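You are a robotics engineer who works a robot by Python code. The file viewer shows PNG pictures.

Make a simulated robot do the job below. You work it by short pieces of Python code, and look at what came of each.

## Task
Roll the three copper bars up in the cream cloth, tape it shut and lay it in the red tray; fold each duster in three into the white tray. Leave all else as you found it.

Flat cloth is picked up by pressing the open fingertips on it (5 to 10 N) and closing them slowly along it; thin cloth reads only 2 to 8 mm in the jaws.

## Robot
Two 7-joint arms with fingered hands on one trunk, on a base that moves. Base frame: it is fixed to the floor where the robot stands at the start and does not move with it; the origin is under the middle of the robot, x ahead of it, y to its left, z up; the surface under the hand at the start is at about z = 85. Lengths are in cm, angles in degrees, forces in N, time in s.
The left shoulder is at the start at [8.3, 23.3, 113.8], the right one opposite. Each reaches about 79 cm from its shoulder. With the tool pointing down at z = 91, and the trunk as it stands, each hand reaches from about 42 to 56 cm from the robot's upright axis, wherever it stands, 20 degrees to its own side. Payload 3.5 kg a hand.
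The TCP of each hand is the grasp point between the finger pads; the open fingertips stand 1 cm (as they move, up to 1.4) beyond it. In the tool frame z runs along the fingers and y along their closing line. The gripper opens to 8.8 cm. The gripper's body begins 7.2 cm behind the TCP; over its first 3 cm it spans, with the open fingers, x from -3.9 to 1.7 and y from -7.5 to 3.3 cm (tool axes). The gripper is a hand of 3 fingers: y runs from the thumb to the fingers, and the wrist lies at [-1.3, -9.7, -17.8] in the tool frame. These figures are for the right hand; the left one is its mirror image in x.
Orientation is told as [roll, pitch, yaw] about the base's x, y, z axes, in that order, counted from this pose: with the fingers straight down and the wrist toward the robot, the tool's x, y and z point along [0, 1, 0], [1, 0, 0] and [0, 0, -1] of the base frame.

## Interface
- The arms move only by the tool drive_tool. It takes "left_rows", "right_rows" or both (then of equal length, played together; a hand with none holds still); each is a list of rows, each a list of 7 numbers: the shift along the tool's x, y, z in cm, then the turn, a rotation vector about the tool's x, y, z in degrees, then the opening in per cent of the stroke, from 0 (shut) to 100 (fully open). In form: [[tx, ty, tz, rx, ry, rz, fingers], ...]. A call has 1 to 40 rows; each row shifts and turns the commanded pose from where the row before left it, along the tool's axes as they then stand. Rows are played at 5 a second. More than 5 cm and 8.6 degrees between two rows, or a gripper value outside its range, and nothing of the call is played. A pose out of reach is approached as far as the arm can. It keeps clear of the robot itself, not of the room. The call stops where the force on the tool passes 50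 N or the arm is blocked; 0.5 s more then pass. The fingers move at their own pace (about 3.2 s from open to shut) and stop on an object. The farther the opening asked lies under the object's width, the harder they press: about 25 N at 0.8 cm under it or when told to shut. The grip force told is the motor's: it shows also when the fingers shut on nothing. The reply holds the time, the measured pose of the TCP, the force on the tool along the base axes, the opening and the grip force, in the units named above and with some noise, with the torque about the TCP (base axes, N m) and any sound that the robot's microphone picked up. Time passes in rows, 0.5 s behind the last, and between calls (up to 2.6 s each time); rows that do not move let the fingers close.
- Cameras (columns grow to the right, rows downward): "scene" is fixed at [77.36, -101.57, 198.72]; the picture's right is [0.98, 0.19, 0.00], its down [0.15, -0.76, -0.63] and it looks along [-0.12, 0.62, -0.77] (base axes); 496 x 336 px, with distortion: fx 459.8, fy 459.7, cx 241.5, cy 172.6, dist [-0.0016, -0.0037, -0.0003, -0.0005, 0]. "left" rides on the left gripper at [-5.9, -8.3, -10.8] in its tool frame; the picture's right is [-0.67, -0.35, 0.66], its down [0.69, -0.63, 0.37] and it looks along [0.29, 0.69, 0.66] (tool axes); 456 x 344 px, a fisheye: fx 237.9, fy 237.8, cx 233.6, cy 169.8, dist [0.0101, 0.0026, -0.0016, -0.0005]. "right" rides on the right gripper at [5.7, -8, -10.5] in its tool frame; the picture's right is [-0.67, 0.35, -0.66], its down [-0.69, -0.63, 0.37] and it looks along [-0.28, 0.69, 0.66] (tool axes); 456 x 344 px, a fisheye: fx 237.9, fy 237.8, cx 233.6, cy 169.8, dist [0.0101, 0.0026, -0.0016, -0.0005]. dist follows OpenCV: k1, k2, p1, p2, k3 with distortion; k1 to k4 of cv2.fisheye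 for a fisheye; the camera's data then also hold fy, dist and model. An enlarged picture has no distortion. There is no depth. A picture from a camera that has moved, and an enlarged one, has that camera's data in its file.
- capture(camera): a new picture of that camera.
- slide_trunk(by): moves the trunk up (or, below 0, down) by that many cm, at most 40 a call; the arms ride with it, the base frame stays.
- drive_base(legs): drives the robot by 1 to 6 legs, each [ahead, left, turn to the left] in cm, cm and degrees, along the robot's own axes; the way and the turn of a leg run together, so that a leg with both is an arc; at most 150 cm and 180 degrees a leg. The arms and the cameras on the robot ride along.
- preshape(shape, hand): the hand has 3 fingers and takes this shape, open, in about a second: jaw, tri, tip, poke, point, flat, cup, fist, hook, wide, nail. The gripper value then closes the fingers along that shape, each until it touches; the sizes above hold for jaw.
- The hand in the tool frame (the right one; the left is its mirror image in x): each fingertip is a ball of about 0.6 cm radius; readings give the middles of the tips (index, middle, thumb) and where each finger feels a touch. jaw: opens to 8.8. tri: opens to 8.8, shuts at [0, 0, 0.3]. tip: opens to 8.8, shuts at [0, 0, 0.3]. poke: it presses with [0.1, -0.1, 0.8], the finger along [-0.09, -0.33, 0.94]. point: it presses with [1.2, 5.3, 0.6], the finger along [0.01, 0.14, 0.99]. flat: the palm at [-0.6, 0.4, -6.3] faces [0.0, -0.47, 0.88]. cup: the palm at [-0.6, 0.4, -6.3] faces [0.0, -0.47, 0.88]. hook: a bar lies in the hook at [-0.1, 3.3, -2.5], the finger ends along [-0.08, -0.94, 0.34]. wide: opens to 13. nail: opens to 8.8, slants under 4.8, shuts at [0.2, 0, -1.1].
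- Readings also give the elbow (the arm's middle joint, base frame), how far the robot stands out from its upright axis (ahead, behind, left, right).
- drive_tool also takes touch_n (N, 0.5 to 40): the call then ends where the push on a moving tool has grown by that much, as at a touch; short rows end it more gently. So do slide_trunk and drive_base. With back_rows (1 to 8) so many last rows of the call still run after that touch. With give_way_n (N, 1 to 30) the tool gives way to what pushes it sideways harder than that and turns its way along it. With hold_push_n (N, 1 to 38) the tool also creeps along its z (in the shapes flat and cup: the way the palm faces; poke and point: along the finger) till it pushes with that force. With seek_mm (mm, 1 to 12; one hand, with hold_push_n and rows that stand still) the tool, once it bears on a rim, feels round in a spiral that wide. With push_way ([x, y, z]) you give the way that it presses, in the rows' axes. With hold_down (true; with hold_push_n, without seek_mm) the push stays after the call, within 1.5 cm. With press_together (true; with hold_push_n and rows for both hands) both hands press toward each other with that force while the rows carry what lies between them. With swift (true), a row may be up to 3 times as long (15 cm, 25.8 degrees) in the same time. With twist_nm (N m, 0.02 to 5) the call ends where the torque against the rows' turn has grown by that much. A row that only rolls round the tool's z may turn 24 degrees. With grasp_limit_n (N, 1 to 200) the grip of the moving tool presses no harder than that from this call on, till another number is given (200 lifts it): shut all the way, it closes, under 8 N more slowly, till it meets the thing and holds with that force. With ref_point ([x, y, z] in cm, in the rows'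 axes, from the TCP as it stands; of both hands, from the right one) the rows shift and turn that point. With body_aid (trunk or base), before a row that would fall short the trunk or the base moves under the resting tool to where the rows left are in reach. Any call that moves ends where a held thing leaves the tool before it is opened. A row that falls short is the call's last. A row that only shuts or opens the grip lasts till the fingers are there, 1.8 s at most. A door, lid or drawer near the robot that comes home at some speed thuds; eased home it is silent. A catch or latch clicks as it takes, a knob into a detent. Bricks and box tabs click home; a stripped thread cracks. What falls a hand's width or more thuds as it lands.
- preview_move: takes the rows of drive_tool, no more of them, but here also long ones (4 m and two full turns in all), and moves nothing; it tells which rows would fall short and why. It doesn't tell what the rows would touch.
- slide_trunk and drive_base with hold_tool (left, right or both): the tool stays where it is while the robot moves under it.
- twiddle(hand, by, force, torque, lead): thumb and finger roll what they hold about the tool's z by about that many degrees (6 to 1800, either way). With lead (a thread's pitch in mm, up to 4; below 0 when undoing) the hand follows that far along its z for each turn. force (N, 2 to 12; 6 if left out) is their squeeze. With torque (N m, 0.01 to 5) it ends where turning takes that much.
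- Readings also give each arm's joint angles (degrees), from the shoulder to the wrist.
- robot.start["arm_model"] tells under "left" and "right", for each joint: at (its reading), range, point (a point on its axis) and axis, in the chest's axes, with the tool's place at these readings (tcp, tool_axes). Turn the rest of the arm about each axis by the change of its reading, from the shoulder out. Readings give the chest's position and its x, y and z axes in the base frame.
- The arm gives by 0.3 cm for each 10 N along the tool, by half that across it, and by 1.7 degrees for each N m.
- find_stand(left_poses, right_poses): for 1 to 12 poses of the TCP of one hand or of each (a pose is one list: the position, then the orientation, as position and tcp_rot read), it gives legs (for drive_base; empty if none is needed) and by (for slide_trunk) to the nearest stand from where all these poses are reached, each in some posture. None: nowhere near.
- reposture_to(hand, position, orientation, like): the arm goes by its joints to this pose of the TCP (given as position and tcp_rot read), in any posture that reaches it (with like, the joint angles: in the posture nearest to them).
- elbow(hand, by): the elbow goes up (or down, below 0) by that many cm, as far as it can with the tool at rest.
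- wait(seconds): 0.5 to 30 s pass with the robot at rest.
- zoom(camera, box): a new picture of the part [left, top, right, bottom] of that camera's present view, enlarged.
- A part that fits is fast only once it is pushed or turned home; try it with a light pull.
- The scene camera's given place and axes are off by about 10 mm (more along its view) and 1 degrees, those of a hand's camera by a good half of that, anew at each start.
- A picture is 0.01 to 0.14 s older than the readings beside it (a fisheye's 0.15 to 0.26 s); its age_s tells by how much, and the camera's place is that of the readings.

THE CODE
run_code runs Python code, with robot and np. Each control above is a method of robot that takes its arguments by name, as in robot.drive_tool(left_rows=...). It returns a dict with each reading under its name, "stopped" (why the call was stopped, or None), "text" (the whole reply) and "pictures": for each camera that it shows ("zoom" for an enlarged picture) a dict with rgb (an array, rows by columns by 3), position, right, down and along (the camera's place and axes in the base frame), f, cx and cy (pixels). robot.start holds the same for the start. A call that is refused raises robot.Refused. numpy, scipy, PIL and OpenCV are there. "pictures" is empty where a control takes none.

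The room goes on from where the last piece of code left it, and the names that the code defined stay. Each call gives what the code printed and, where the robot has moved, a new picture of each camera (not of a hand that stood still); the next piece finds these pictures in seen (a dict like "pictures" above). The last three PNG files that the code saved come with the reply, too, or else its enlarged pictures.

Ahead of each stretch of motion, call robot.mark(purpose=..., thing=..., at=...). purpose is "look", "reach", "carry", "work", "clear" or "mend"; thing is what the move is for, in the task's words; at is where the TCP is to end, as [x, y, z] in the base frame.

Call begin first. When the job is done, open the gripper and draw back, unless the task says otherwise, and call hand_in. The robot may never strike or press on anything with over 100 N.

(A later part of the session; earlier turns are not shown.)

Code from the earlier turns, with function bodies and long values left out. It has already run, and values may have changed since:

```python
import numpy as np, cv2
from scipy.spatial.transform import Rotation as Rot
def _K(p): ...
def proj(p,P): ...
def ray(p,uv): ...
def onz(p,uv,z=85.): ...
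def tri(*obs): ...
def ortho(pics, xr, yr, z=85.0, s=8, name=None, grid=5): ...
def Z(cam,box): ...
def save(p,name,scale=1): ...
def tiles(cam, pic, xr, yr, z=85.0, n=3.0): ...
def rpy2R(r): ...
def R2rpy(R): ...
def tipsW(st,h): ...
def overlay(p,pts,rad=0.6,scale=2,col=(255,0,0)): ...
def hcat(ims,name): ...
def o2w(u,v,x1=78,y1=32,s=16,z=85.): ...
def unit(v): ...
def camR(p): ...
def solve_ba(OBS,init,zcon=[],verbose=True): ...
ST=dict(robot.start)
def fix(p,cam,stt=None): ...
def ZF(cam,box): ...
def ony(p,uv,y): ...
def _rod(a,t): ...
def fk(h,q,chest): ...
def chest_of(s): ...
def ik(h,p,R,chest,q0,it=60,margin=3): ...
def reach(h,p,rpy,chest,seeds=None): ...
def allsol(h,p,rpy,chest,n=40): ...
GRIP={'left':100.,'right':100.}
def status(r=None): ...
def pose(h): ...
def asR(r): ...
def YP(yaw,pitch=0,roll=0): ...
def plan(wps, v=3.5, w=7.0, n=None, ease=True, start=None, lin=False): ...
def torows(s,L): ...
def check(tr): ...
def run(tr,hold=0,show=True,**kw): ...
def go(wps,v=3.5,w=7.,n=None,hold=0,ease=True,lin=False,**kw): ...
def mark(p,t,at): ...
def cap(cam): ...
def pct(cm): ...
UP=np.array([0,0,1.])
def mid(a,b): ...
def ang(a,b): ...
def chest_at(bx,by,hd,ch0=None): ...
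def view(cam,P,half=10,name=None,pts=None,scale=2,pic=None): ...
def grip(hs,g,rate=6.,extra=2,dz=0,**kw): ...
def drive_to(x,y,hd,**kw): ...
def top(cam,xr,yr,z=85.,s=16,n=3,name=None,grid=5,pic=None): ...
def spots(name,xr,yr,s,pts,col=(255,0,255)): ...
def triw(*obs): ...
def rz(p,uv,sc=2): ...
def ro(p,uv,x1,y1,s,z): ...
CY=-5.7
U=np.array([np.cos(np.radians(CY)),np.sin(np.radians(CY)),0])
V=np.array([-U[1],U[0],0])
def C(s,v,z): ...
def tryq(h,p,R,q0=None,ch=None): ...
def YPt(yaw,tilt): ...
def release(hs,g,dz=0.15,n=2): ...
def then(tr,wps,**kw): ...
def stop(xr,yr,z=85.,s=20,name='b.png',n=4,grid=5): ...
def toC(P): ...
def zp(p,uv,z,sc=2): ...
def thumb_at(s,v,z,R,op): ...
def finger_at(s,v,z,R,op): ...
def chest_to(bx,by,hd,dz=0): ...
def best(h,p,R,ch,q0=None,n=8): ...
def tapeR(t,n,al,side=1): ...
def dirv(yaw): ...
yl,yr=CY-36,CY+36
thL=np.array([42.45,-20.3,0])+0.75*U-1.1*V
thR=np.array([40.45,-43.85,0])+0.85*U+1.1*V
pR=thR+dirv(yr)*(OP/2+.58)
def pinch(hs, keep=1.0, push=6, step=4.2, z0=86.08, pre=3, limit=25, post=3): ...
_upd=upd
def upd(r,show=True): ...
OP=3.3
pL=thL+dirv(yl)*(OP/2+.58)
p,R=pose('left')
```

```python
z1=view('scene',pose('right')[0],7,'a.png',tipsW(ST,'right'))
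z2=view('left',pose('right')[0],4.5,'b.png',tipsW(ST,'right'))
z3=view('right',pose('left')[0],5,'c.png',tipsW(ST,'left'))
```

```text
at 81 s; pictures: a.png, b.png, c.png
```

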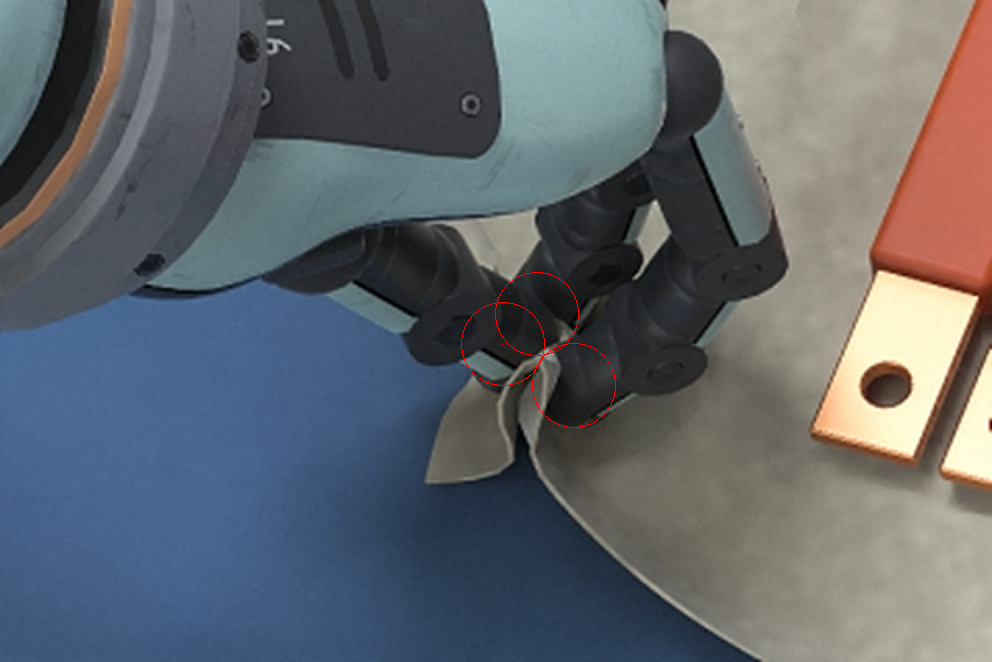

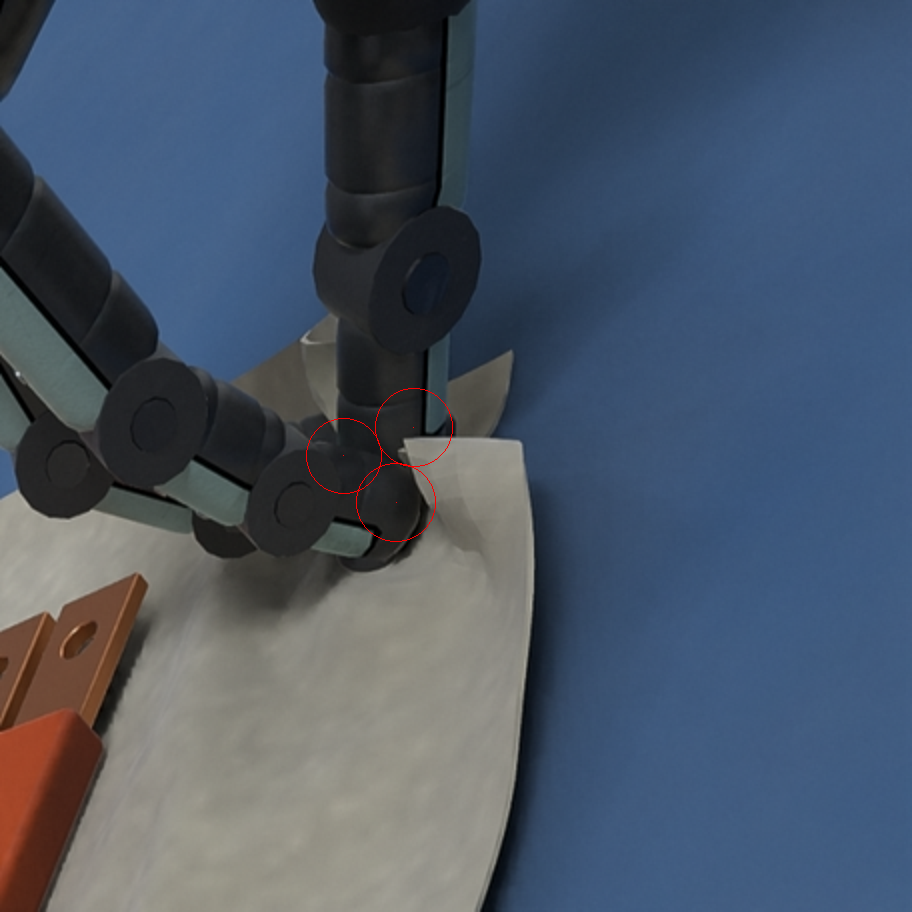

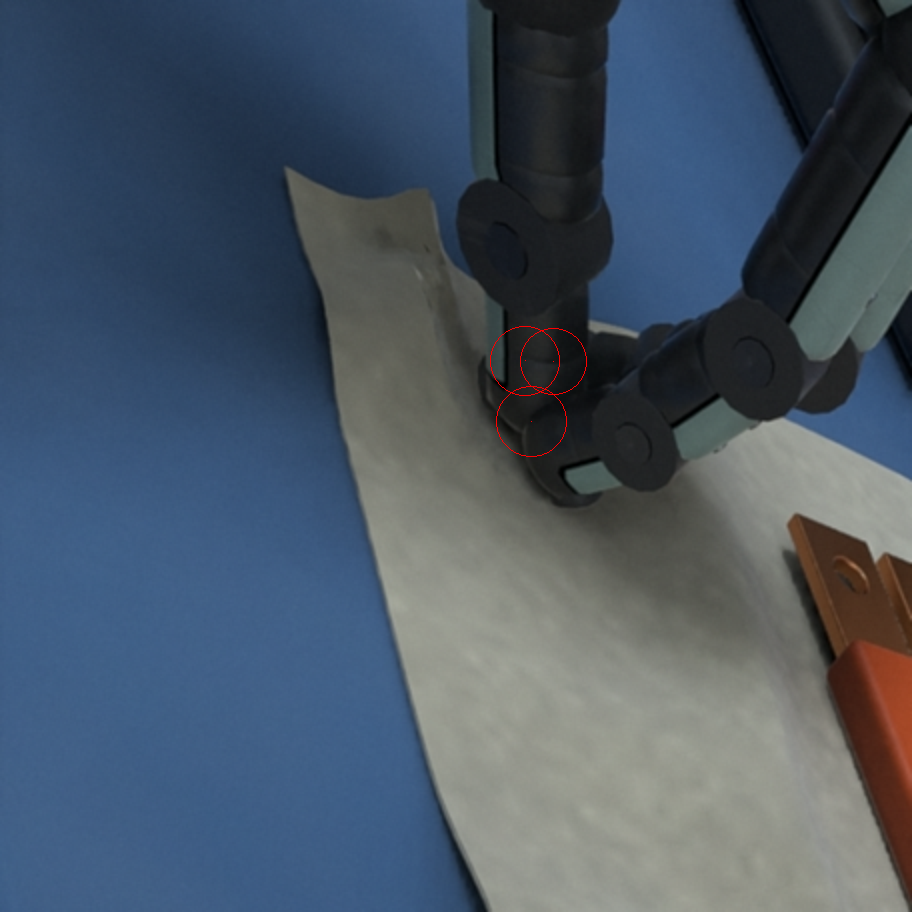

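```python
cL=zp(z3,(285,167),85.2); print(cL,toC(cL))
Lz=view('left',pose('left')[0],8); cL2=zp(Lz,(489,545),85.2); print(cL2,toC(cL2))
OP=4.8; yl=CY-47
thL=np.r_[cL2[:2],0]+dirv(yl)*1.15
pL=thL+dirv(yl)*(OP/2+.58)
mark('mend','cream cloth',pL+UP*86)
p,R=pose('left')
r=go({'left':[(p+UP*1.3,None,8),(pL+UP*87.3,YP(yl,-1.5),pct(OP)),(pL+UP*86.15,None)]},v=[.7,1,.5],ease=False,hold=0,show=False)
print(ST['left_opening'],ST['left_fingertips'])
z3=view('right',pose('left')[0],6,'a.png')
r=pinch('left',keep=.75,push=8,z0=None,pre=3,limit=12)
print(ST['left_fingertips'],ST['right_fingertips'])
z3=view('right',pose('left')[0],6,'b.png')
L2=view('left',pose('left')[0],8,'c.png')
```

```text
[ 44.04 -20.86  85.2 ] [ 1.14 11.61 85.2 ]
[ 44.23 -20.87  85.2 ] [ 1.33 11.62 85.2 ]
4.76 [[-0.61, 3.26, 0.35], [0.86, 2.66, 0.33], [0.11, -2.76, 0.21]]
t 88.2 stopped: None | base [-5.26, -26.87, -6.0]
  l [47.83, -25.53, 85.84] [0.0, -1.7, -52.6] F [-0.4, 7.0, 8.6] open 0.85 grip 12.1 q [59, 46, -49, 106, 76, -73, 39]
  r [44.53, -40.91, 86.04] [0.1, -0.3, 30.4] F [2.9, -0.3, 2.3] open 0.13 grip 25.3 q [58, 48, -50, 112, 71, -79, 55]
  > left_touch: [[-0.8, 0.68, 0.89], -, [-0.43, -0.66, 0.75]]
  > left joints allow a turn about the tool's z of: [260.0, -90.0]
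[[-0.45, 0.71, 0.17], [0.97, 0.76, 0.19], [0.03, -0.45, 0.02]] [[0.49, 0.53, 0.31], [-0.87, 0.58, 0.31], [0.05, -0.1, 0.04]]
at 88 s; pictures: scene, left, a.png, b.png, c.png
```

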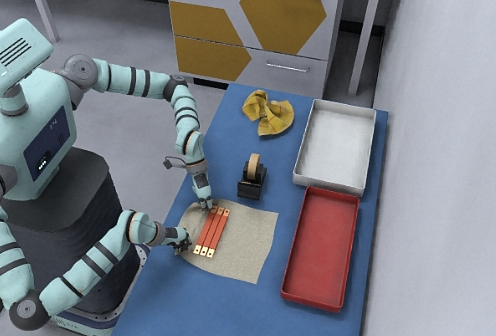

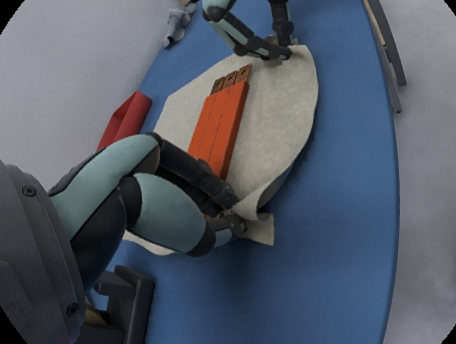

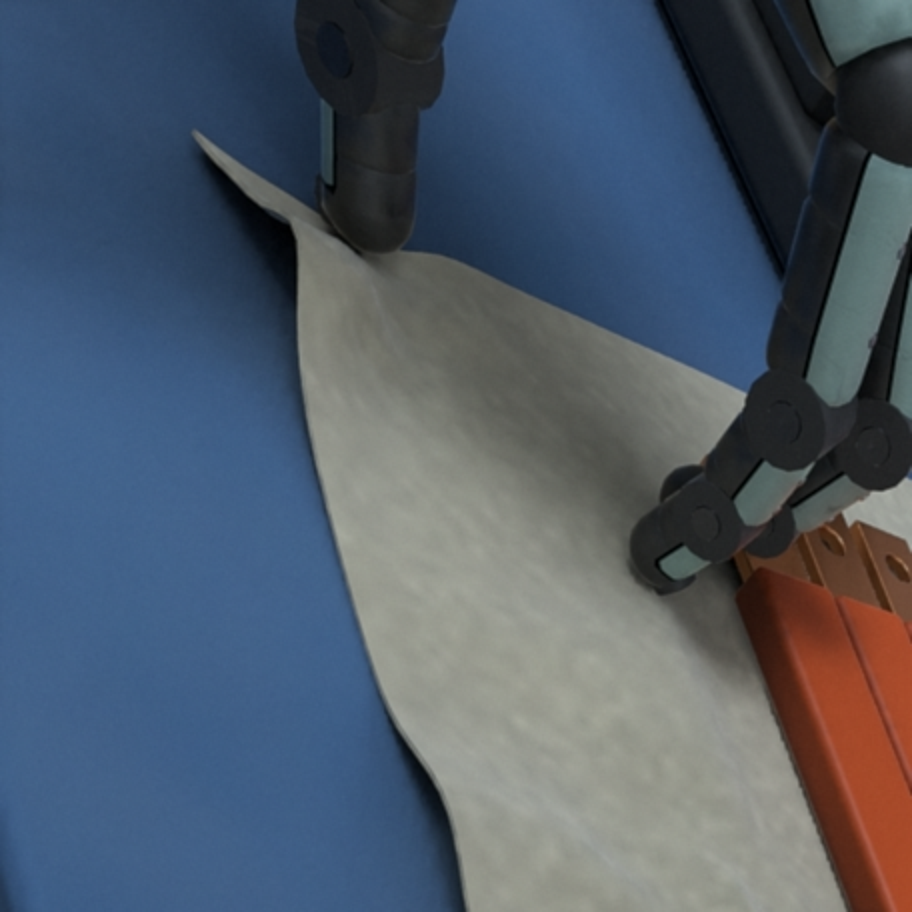

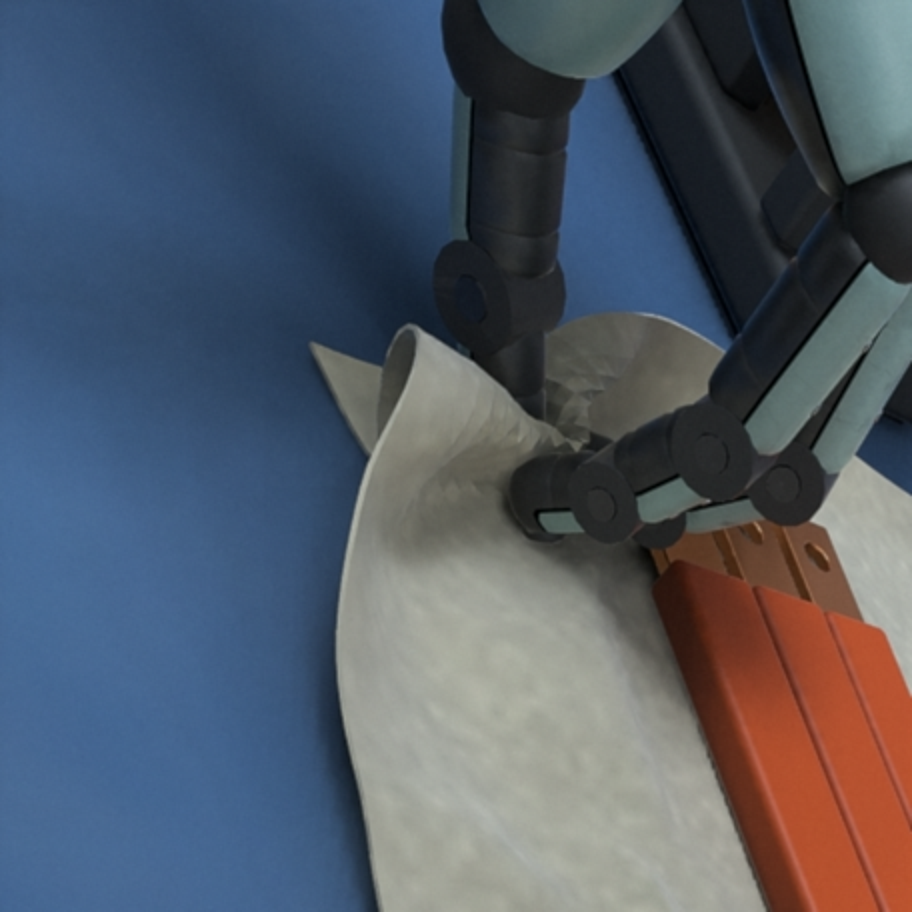

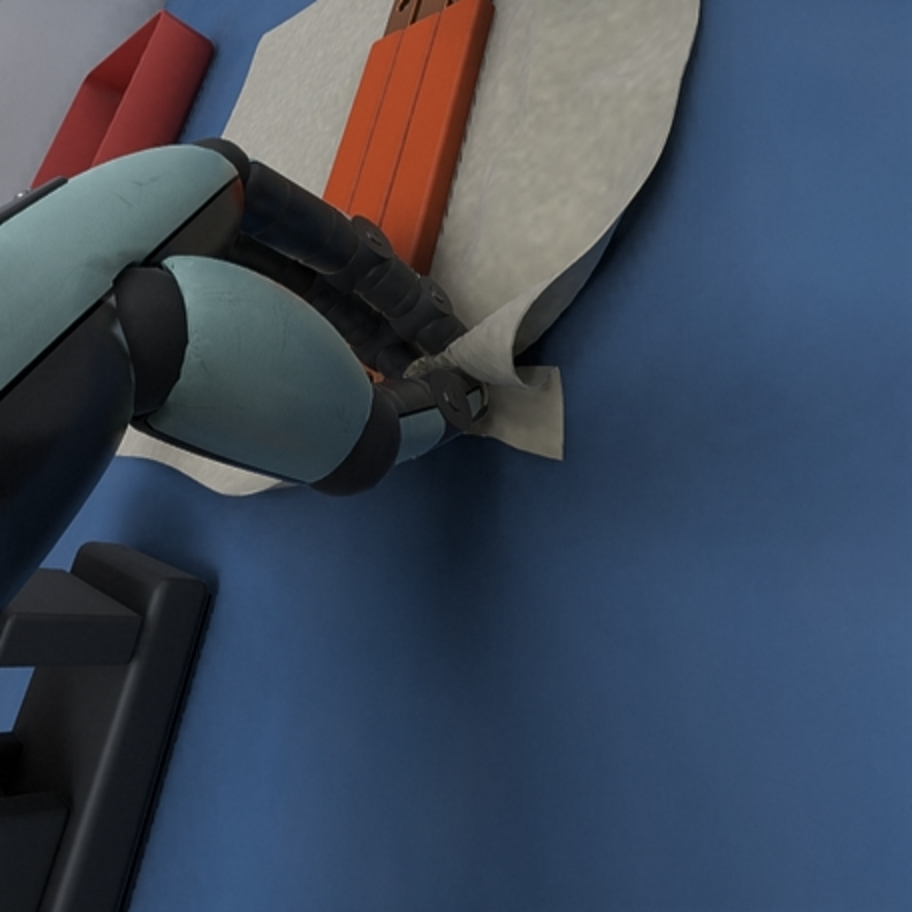

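```python
pl,Rl=pose('left'); pr,Rr=pose('right')
sh=-6.5*U-4.0*V
mark('work','cream cloth',pl+sh+UP*.7)
r=go({'left':[(pl+UP*.5,None),(pl+sh+UP*.75,None)],'right':[(pr+UP*.35,None),(pr+sh+UP*.6,None)]},v=[.2,1.1],ease=True,grasp_limit_n=14)
Ts=stop((30,70),(-56,-18),85.4,s=22,name='a.png')
z3=view('right',pose('left')[0],10,'b.png')
z2=view('left',pose('right')[0],10,'c.png')
```

```text
t 90.9 stopped: None | base [-5.25, -26.87, -6.0]
  l [41.07, -28.95, 86.19] [0.1, -1.5, -52.5] F [5.4, 2.8, -1.9] open 0.46 grip 13.6 q [58, 43, -53, 118, 69, -82, 56]
  r [37.7, -44.26, 86.66] [0.1, -0.4, 30.4] F [5.4, 2.5, 1.4] open 0.0 grip 14.5 q [51, 60, -48, 129, 71, -80, 61]
  > left joints allow a turn about the tool's z of: [280.0, -70.0]
  > right joints allow a turn about the tool's z of: [60.0, -280.0]
at 91 s; pictures: scene, right, left, a.png, b.png, c.png
```

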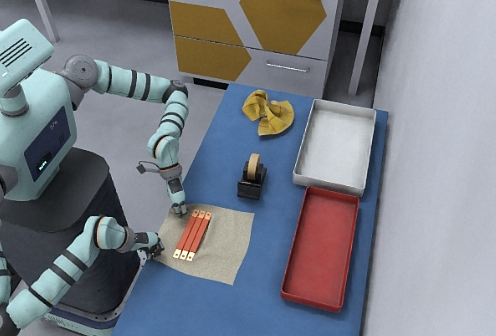

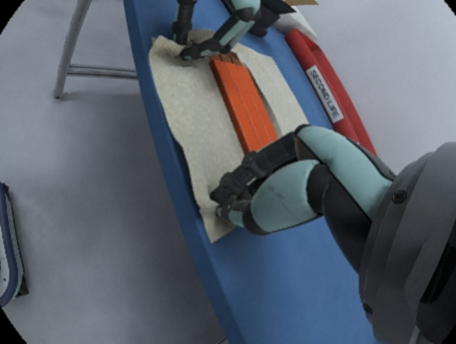

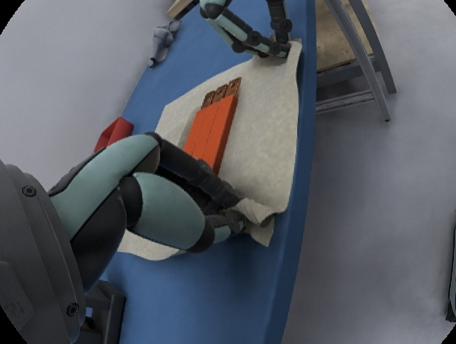

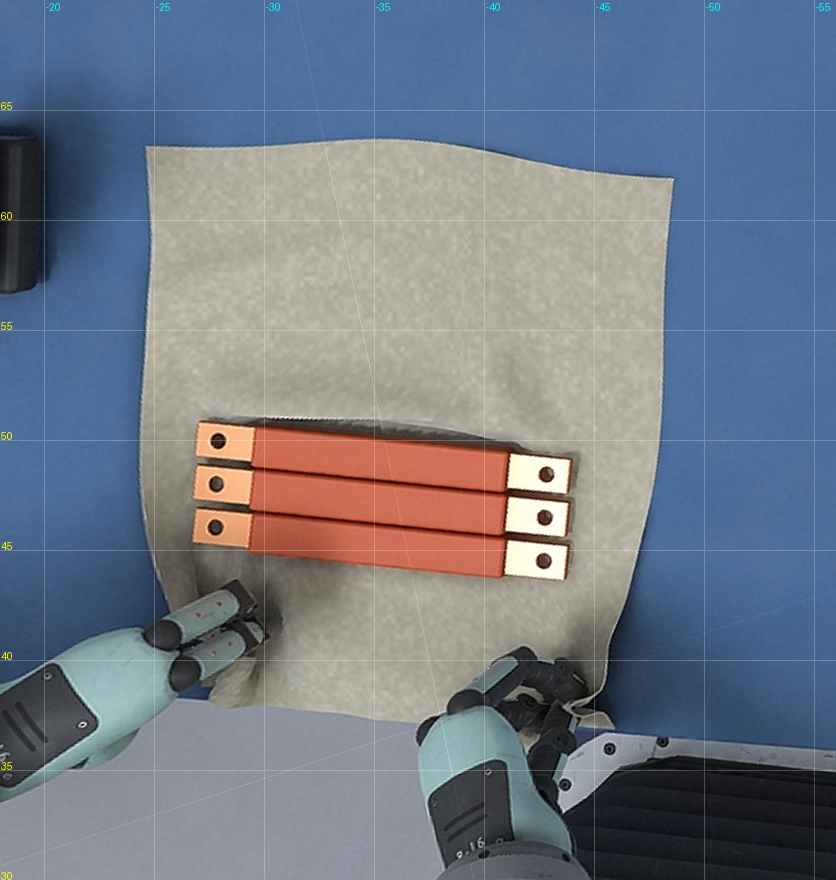

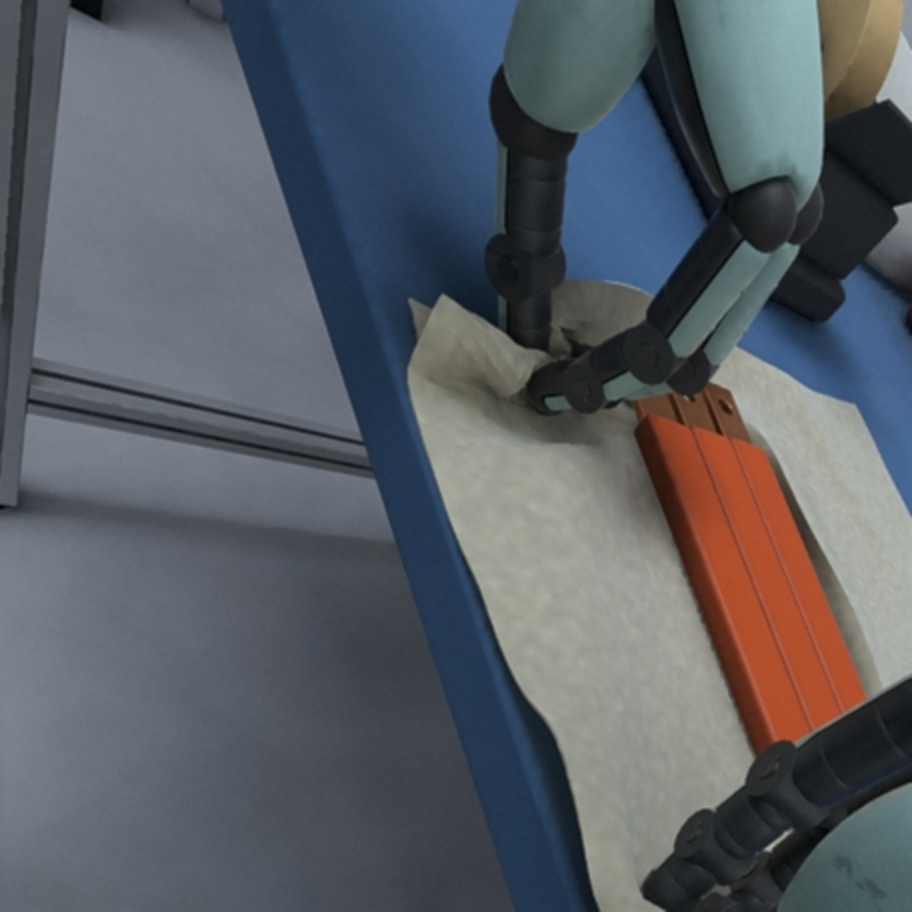

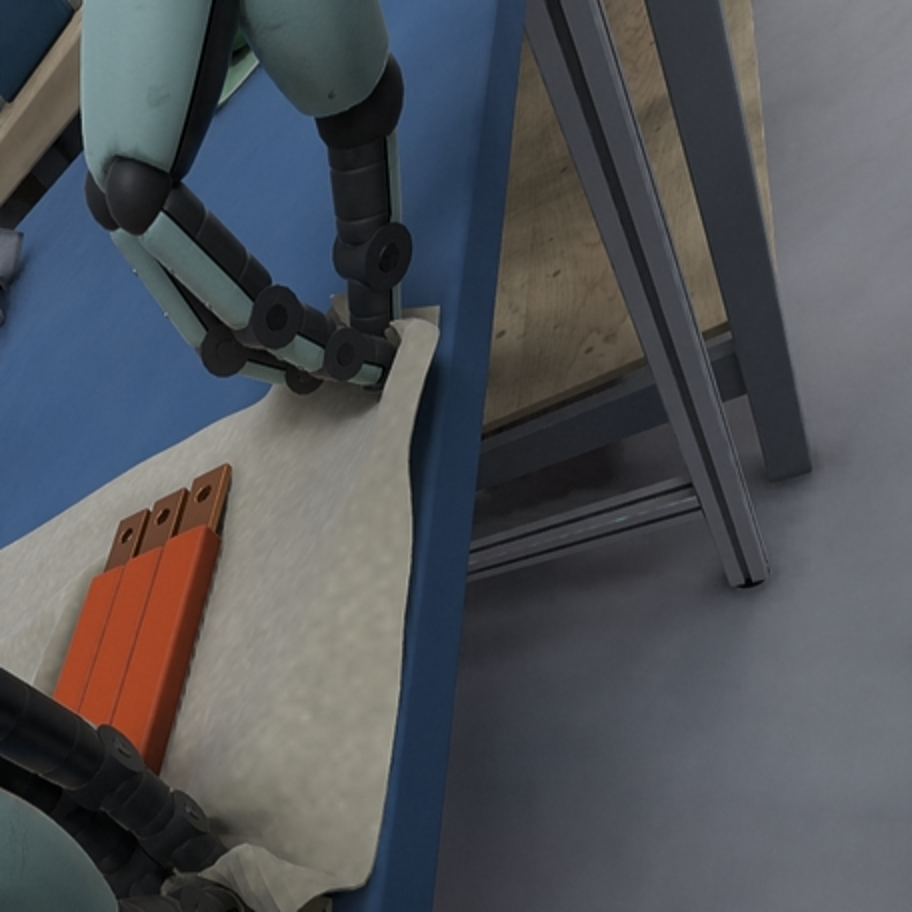

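```python
def tilt(R,a,ax=None): return Rot.from_rotvec((V if ax is None else ax)*np.radians(a)).as_matrix()@R
pl,Rl=pose('left'); pr,Rr=pose('right')
sN=toC([44.4,-35.3,0])[0]; print(sN,toC(pl),toC(pr))
W={}
for h,p,R,rad,end in [('left',pl,Rl,3.7,3.2),('right',pr,Rr,5.4,4.6)]:
    v=toC(p)[1]; L=[]
    for th,tl in [(40,8),(85,20),(125,33)]:
        L.append((C(sN-rad*np.cos(np.radians(th)),v,86.3+.8*rad*np.sin(np.radians(th))),tilt(R,tl)))
    L.append((C(sN+end,v,87.7),tilt(R,42))); W[h]=L
tr=plan(W,v=1.2,w=4); check(tr)
mark('work','cream cloth',W['left'][-1][0])
r=run(tr)
zs=view('scene',C(sN+2,-3,86),18,'a.png')
z3=view('right',C(sN+2,0,87),14,'b.png')
z2=view('left',C(sN+2,-6,87),14,'c.png')
```

```text
2.9348565096281654 [-1.01  3.27 86.19] [ -2.84 -12.3   86.66]
preview(13 rows): every row is in reach
left fingertips at the last pose, as now bent (base frame): [[48.1, -30.5, 87.3], [48.8, -29.5, 86.9], [48.0, -29.4, 87.7]]
right fingertips at the last pose, as now bent (base frame): [[47.9, -44.3, 87.4], [48.5, -45.7, 86.6], [48.0, -45.3, 87.5]]
t 94.0 stopped: None | base [-5.25, -26.87, -6.0]
  l [48.19, -29.68, 87.72] [-32.8, 26.0, -60.2] F [4.1, 1.0, -2.7] open 0.45 grip 13.8 q [78, 29, -54, 60, 127, -101, 36]
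  r [48.03, -45.25, 87.59] [28.0, 32.3, 38.7] F [1.0, -1.5, 2.7] open 0.0 grip 14.1 q [77, 39, -56, 62, 130, -105, 39]
  > left joints allow a turn about the tool's z of: [40.0, -100.0]
  > right joints allow a turn about the tool's z of: [100.0, -40.0]
at 94 s; pictures: scene, right, left, a.png, b.png, c.png
```

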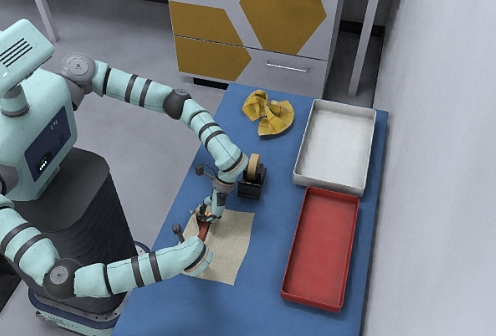

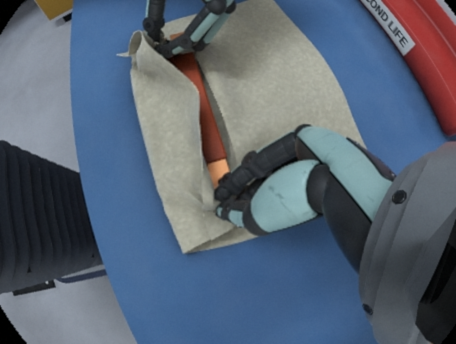

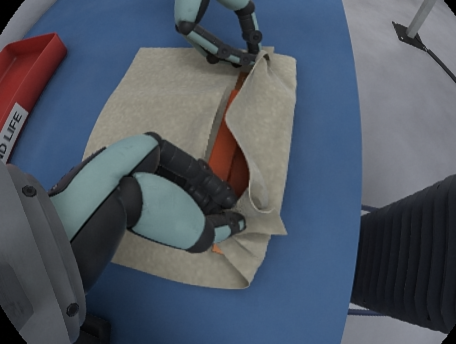

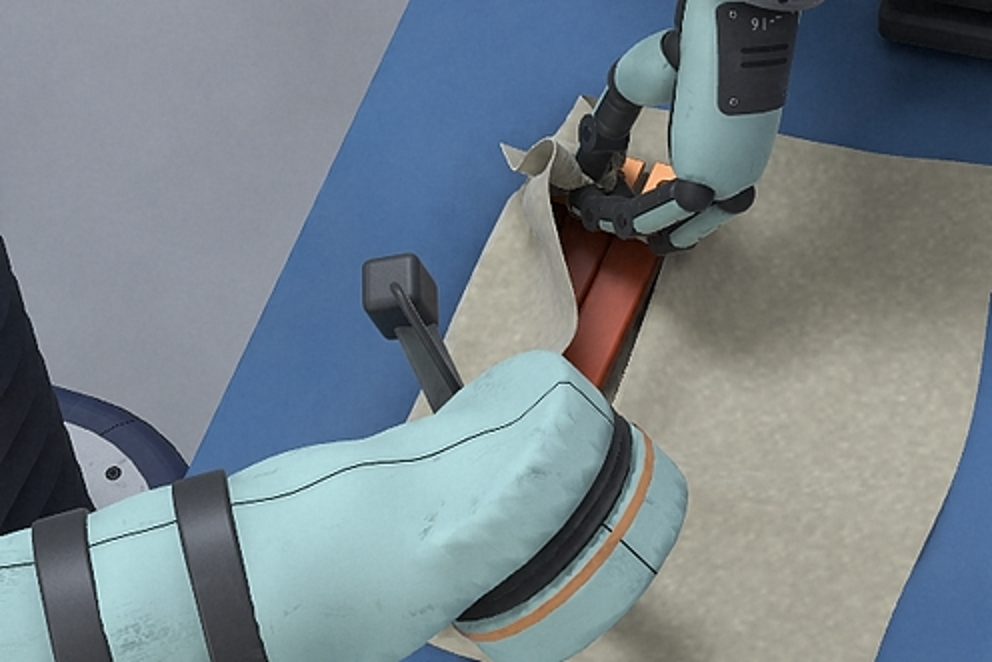

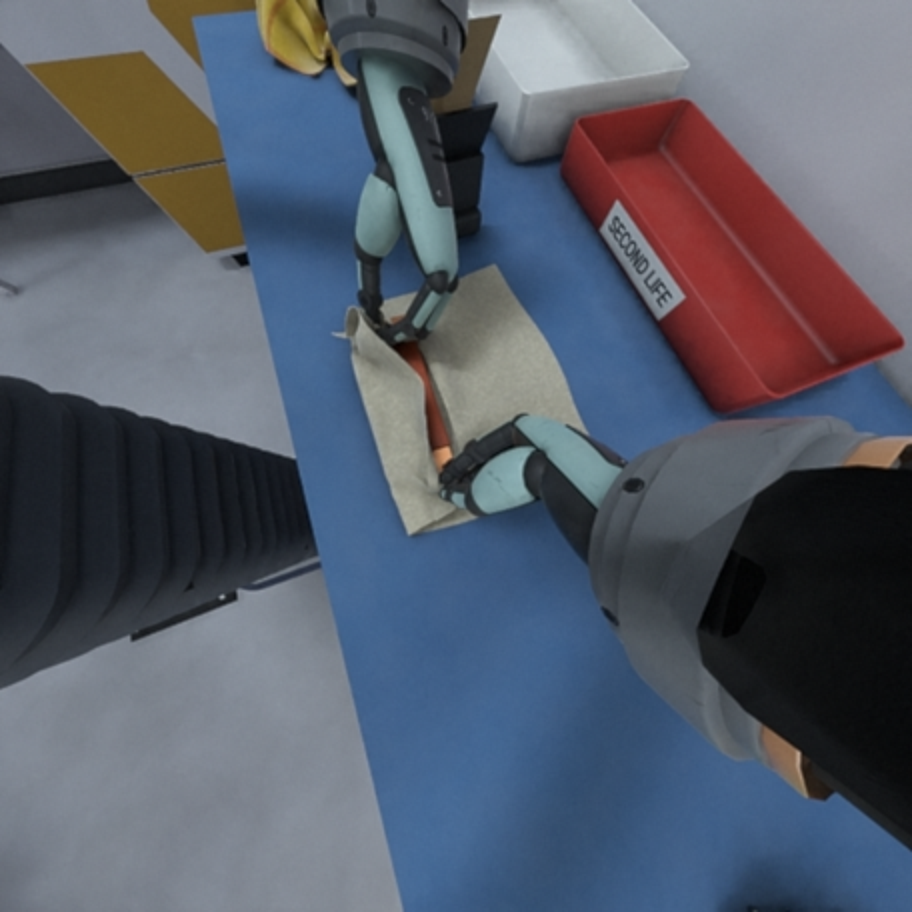

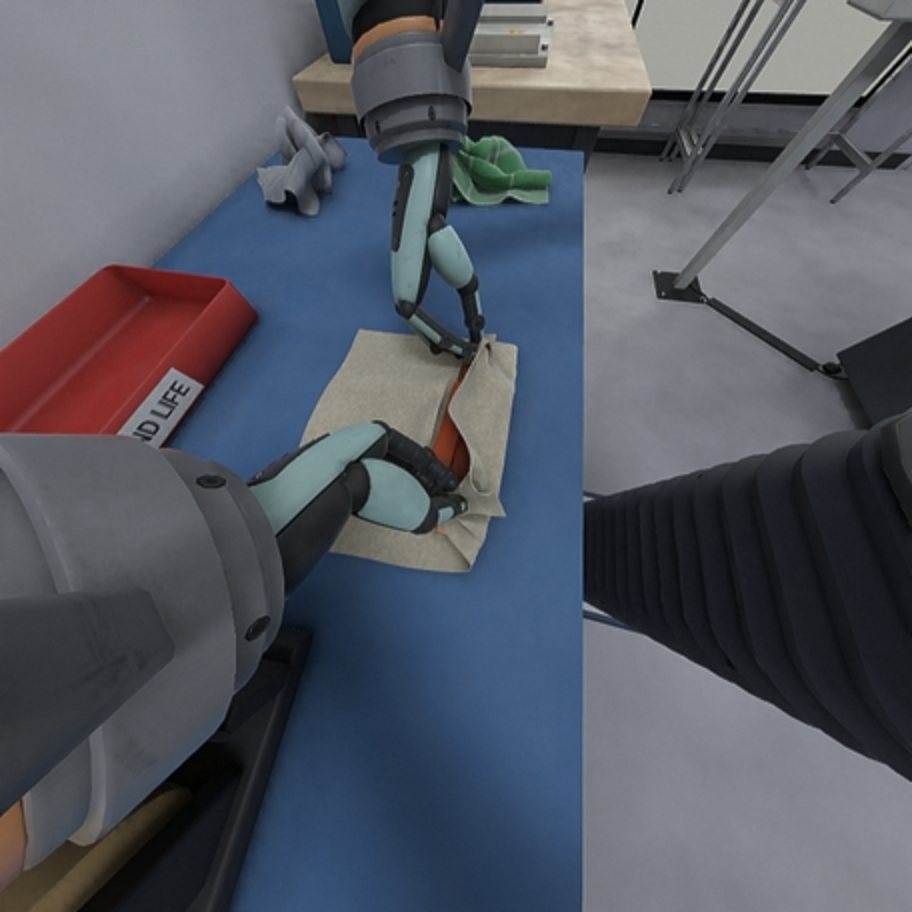

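```python
pl,Rl=pose('left')
mark('clear','cream cloth',pl+[0,0,5])
yv=Rl[:,1]
r=go({'left':[(pl+yv*.45+UP*.5,None,14),(pl+yv*.8+UP*1.2+U*.3,None,24),(pl+UP*3.5+U*.6,tilt(Rl,-10),26),(pl+UP*5.5-U*1.5,tilt(Rl,-32),26)]},v=[.4,.5,1,1.5],ease=False)
zs=view('scene',C(sN+2,0,86),16,'a.png')
z3=view('right',C(sN+2,0,87),9,'b.png')
z2=view('left',C(sN+2,-2,87),11,'c.png')
```

```text
t 96.6 stopped: None | base [-5.25, -26.88, -6.0]
  l [46.69, -29.49, 93.17] [-7.2, 5.5, -52.7] F [5.8, 1.8, -0.3] open 2.25 grip 0.1 q [74, 43, -51, 101, 96, -85, 48]
  r [48.06, -45.24, 87.58] [27.9, 32.3, 38.6] F [2.1, -0.3, 1.4] open 0.0 grip 14.4 q [77, 39, -56, 62, 130, -105, 39]
  > left joints allow a turn about the tool's z of: [90.0, -130.0]
at 97 s; pictures: scene, left, a.png, b.png, c.png
```

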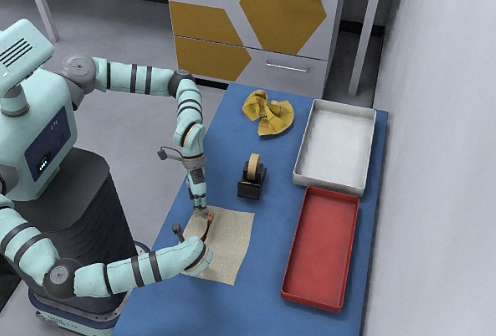

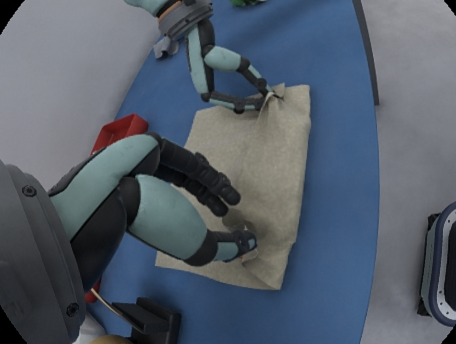

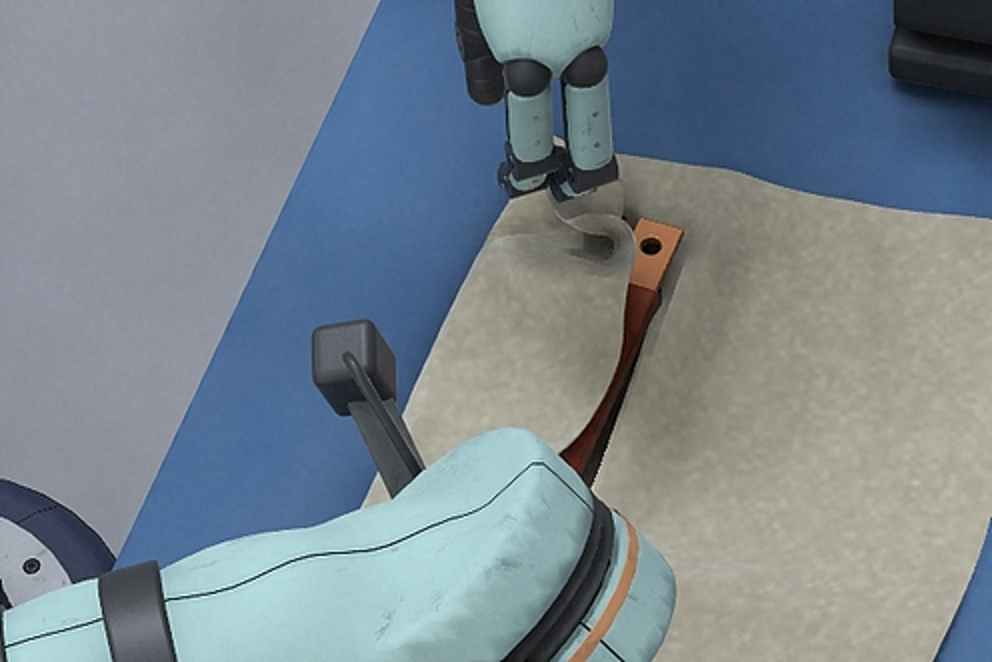

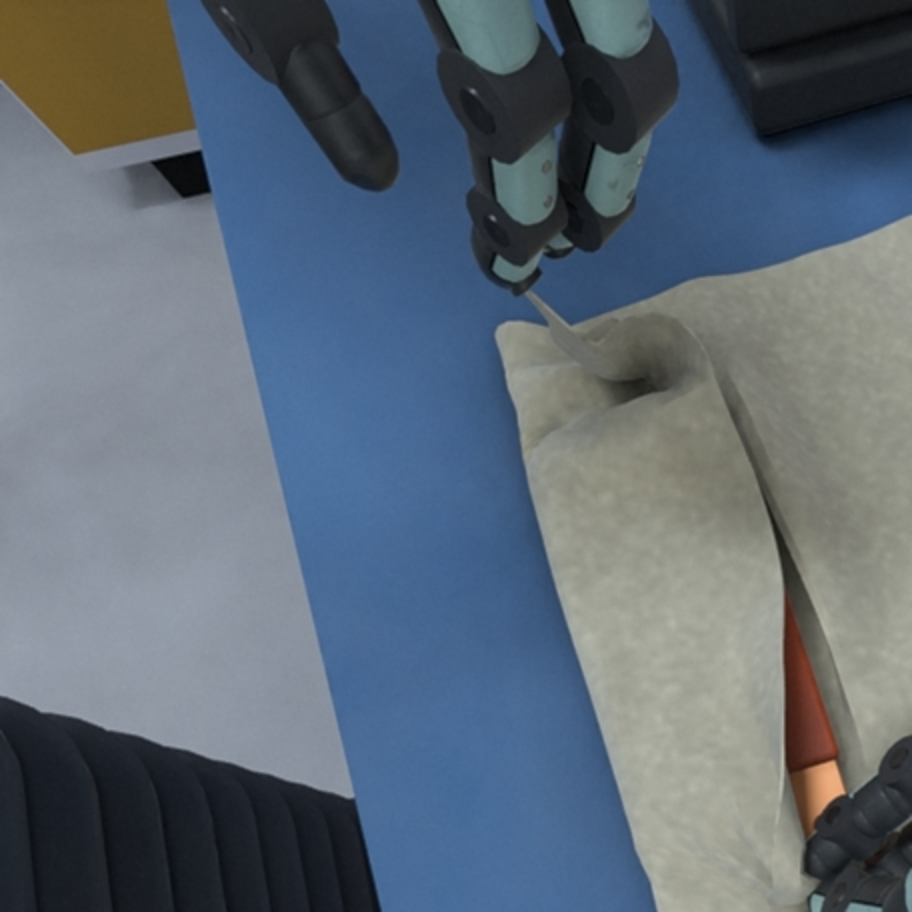

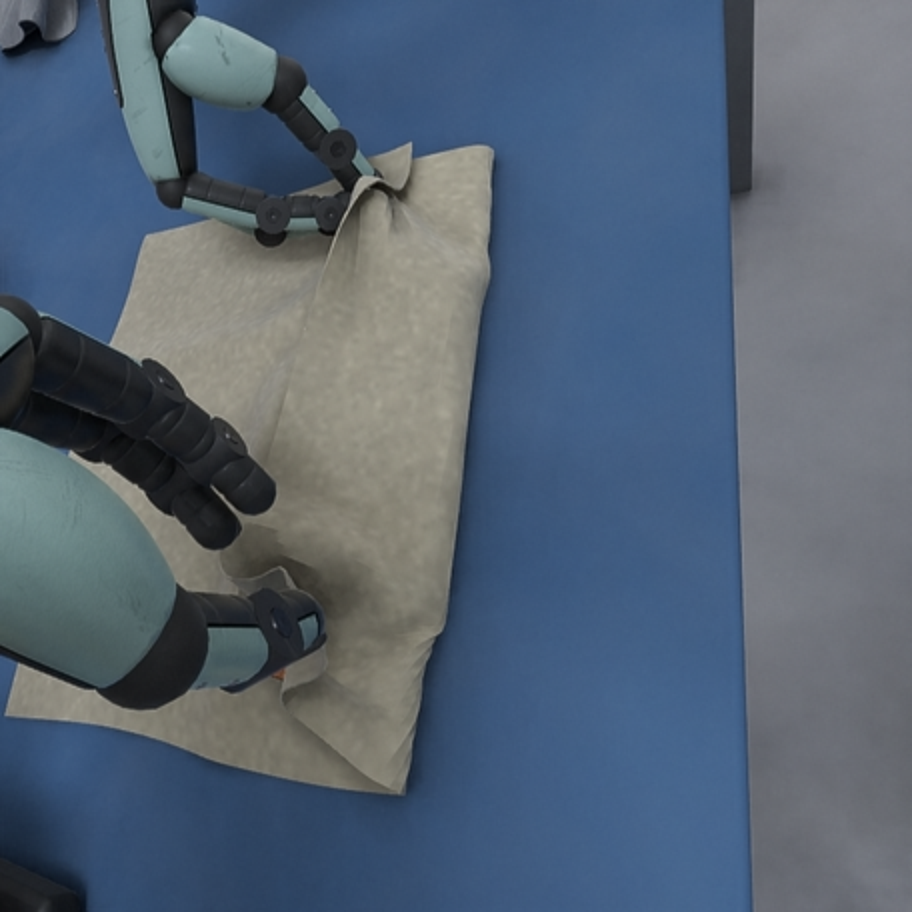

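```python
X,e=triw(rz(z3,(528,291)),rz(zs,(555,138))); print(X,e,toC(X))
X,e=triw(rz(z3,(690,330)),rz(zs,(622,220))); print(X,e,toC(X))
Rw=YP(CY-55,0)
mark('work','cream cloth',C(sN+7,5.5,87.2))
r=go({'left':[(C(sN-1.5,2.8,90.5),Rw,16),(C(sN-1.0,2.8,87.7),None),(C(sN+2.5,4,87.35),None),(C(sN+7,5.8,87.1),None),(C(sN+8.5,5.5,90),None)]},v=[2,1.5,1.1,1.1,1.5])
zs=view('scene',C(sN+2,0,86),16,'a.png')
z3=view('right',C(sN+2,0,87),9,'b.png')
z2=view('left',C(sN+2,-2,87),11,'c.png')
```

```text
[ 47.21 -26.35  87.99] [0.25 0.25] [ 4.84  6.47 87.99]
[ 50.57 -30.13  89.13] [0.47 0.47] [ 8.56  3.03 89.13]
t 100.4 stopped: None | base [-5.25, -26.88, -6.0]
  l [53.72, -27.97, 90.01] [0.1, 0.1, -60.8] F [4.7, 4.1, -0.4] open 1.25 grip 0.0 q [71, 40, -49, 87, 92, -75, 20]
  r [48.05, -45.24, 87.59] [27.9, 32.3, 38.6] F [0.1, 0.1, 1.5] open 0.0 grip 13.8 q [77, 39, -56, 62, 130, -105, 39]
  > left joints allow a turn about the tool's z of: [70.0, -110.0]
at 100 s; pictures: scene, left, a.png, b.png, c.png
```

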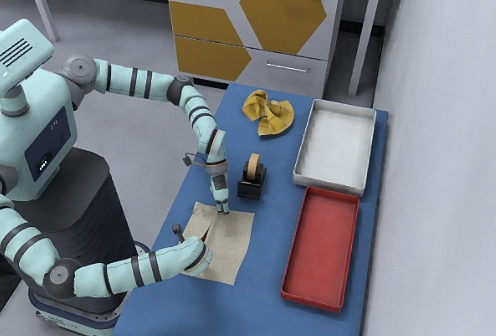

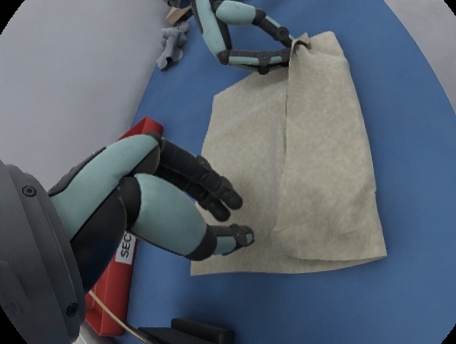

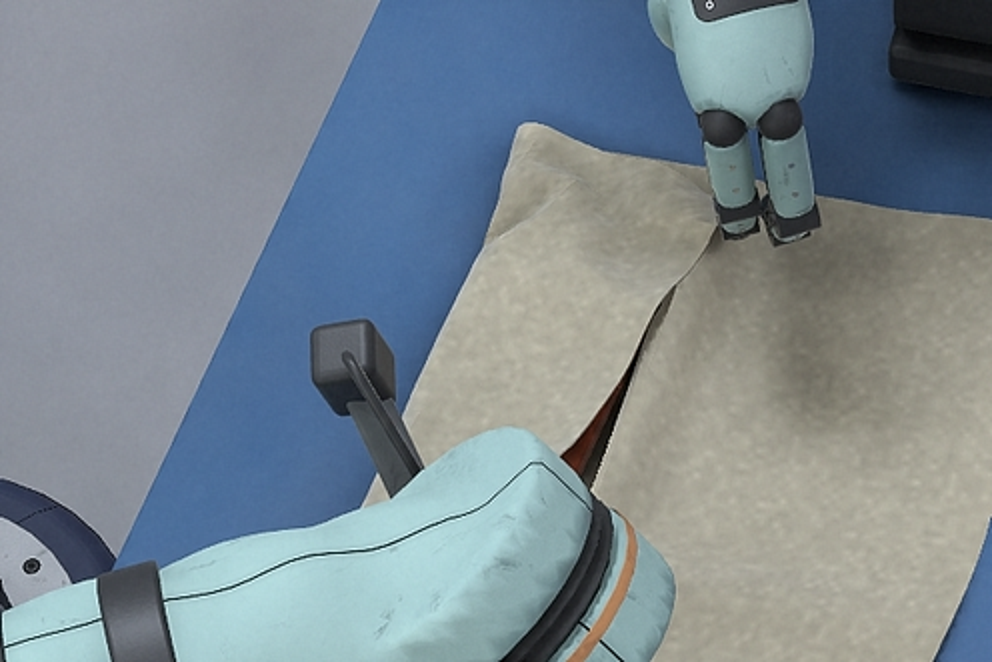

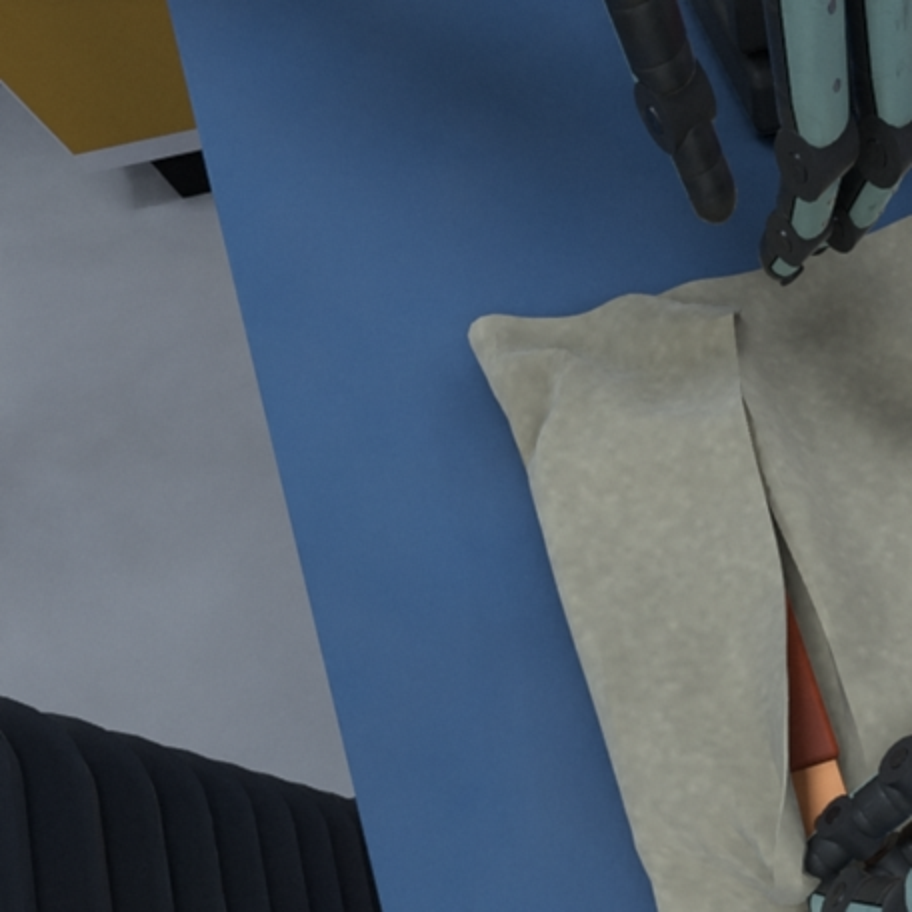

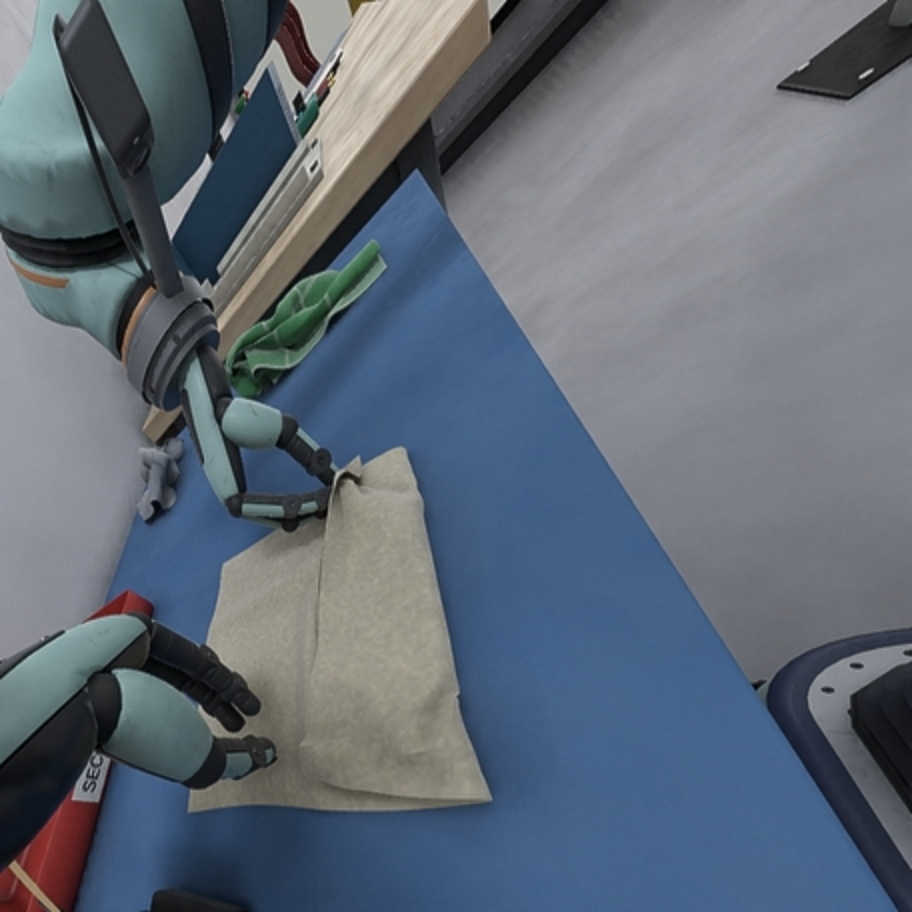

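```python
pr,Rr=pose('right')
mark('clear','cream cloth',pr+[0,0,4])
yv=Rr[:,1]
r=go({'right':[(pr+yv*.45+UP*.5+U*.2,None,12),(pr+yv*.8+UP*1.1+U*.8,None,20),(pr+UP*3.2+U*1.5,tilt(Rr,-12),22),(pr+UP*4.5-U*1.0,tilt(Rr,-36),22)]},v=[.4,.5,1,1.5],ease=False)
zs=view('scene',C(sN+6,-4,86),20,'a.png')
z3=view('right',C(sN+2,-8,87),11,'b.png')
z2=view('left',C(sN+2,-8,87),9,'c.png')
```

```text
t 102.9 stopped: None | base [-5.25, -26.88, -6.0]
  l [53.7, -28.03, 90.04] [0.2, 0.1, -60.8] F [3.6, 4.6, -1.6] open 1.25 grip 0.1 q [71, 40, -49, 87, 92, -75, 20]
  r [47.04, -45.19, 92.13] [3.9, 4.4, 30.6] F [3.1, -0.7, -0.1] open 1.85 grip 0.1 q [68, 56, -49, 105, 93, -81, 48]
  > right joints allow a turn about the tool's z of: [130.0, -100.0]
at 103 s; pictures: scene, right, a.png, b.png, c.png
```

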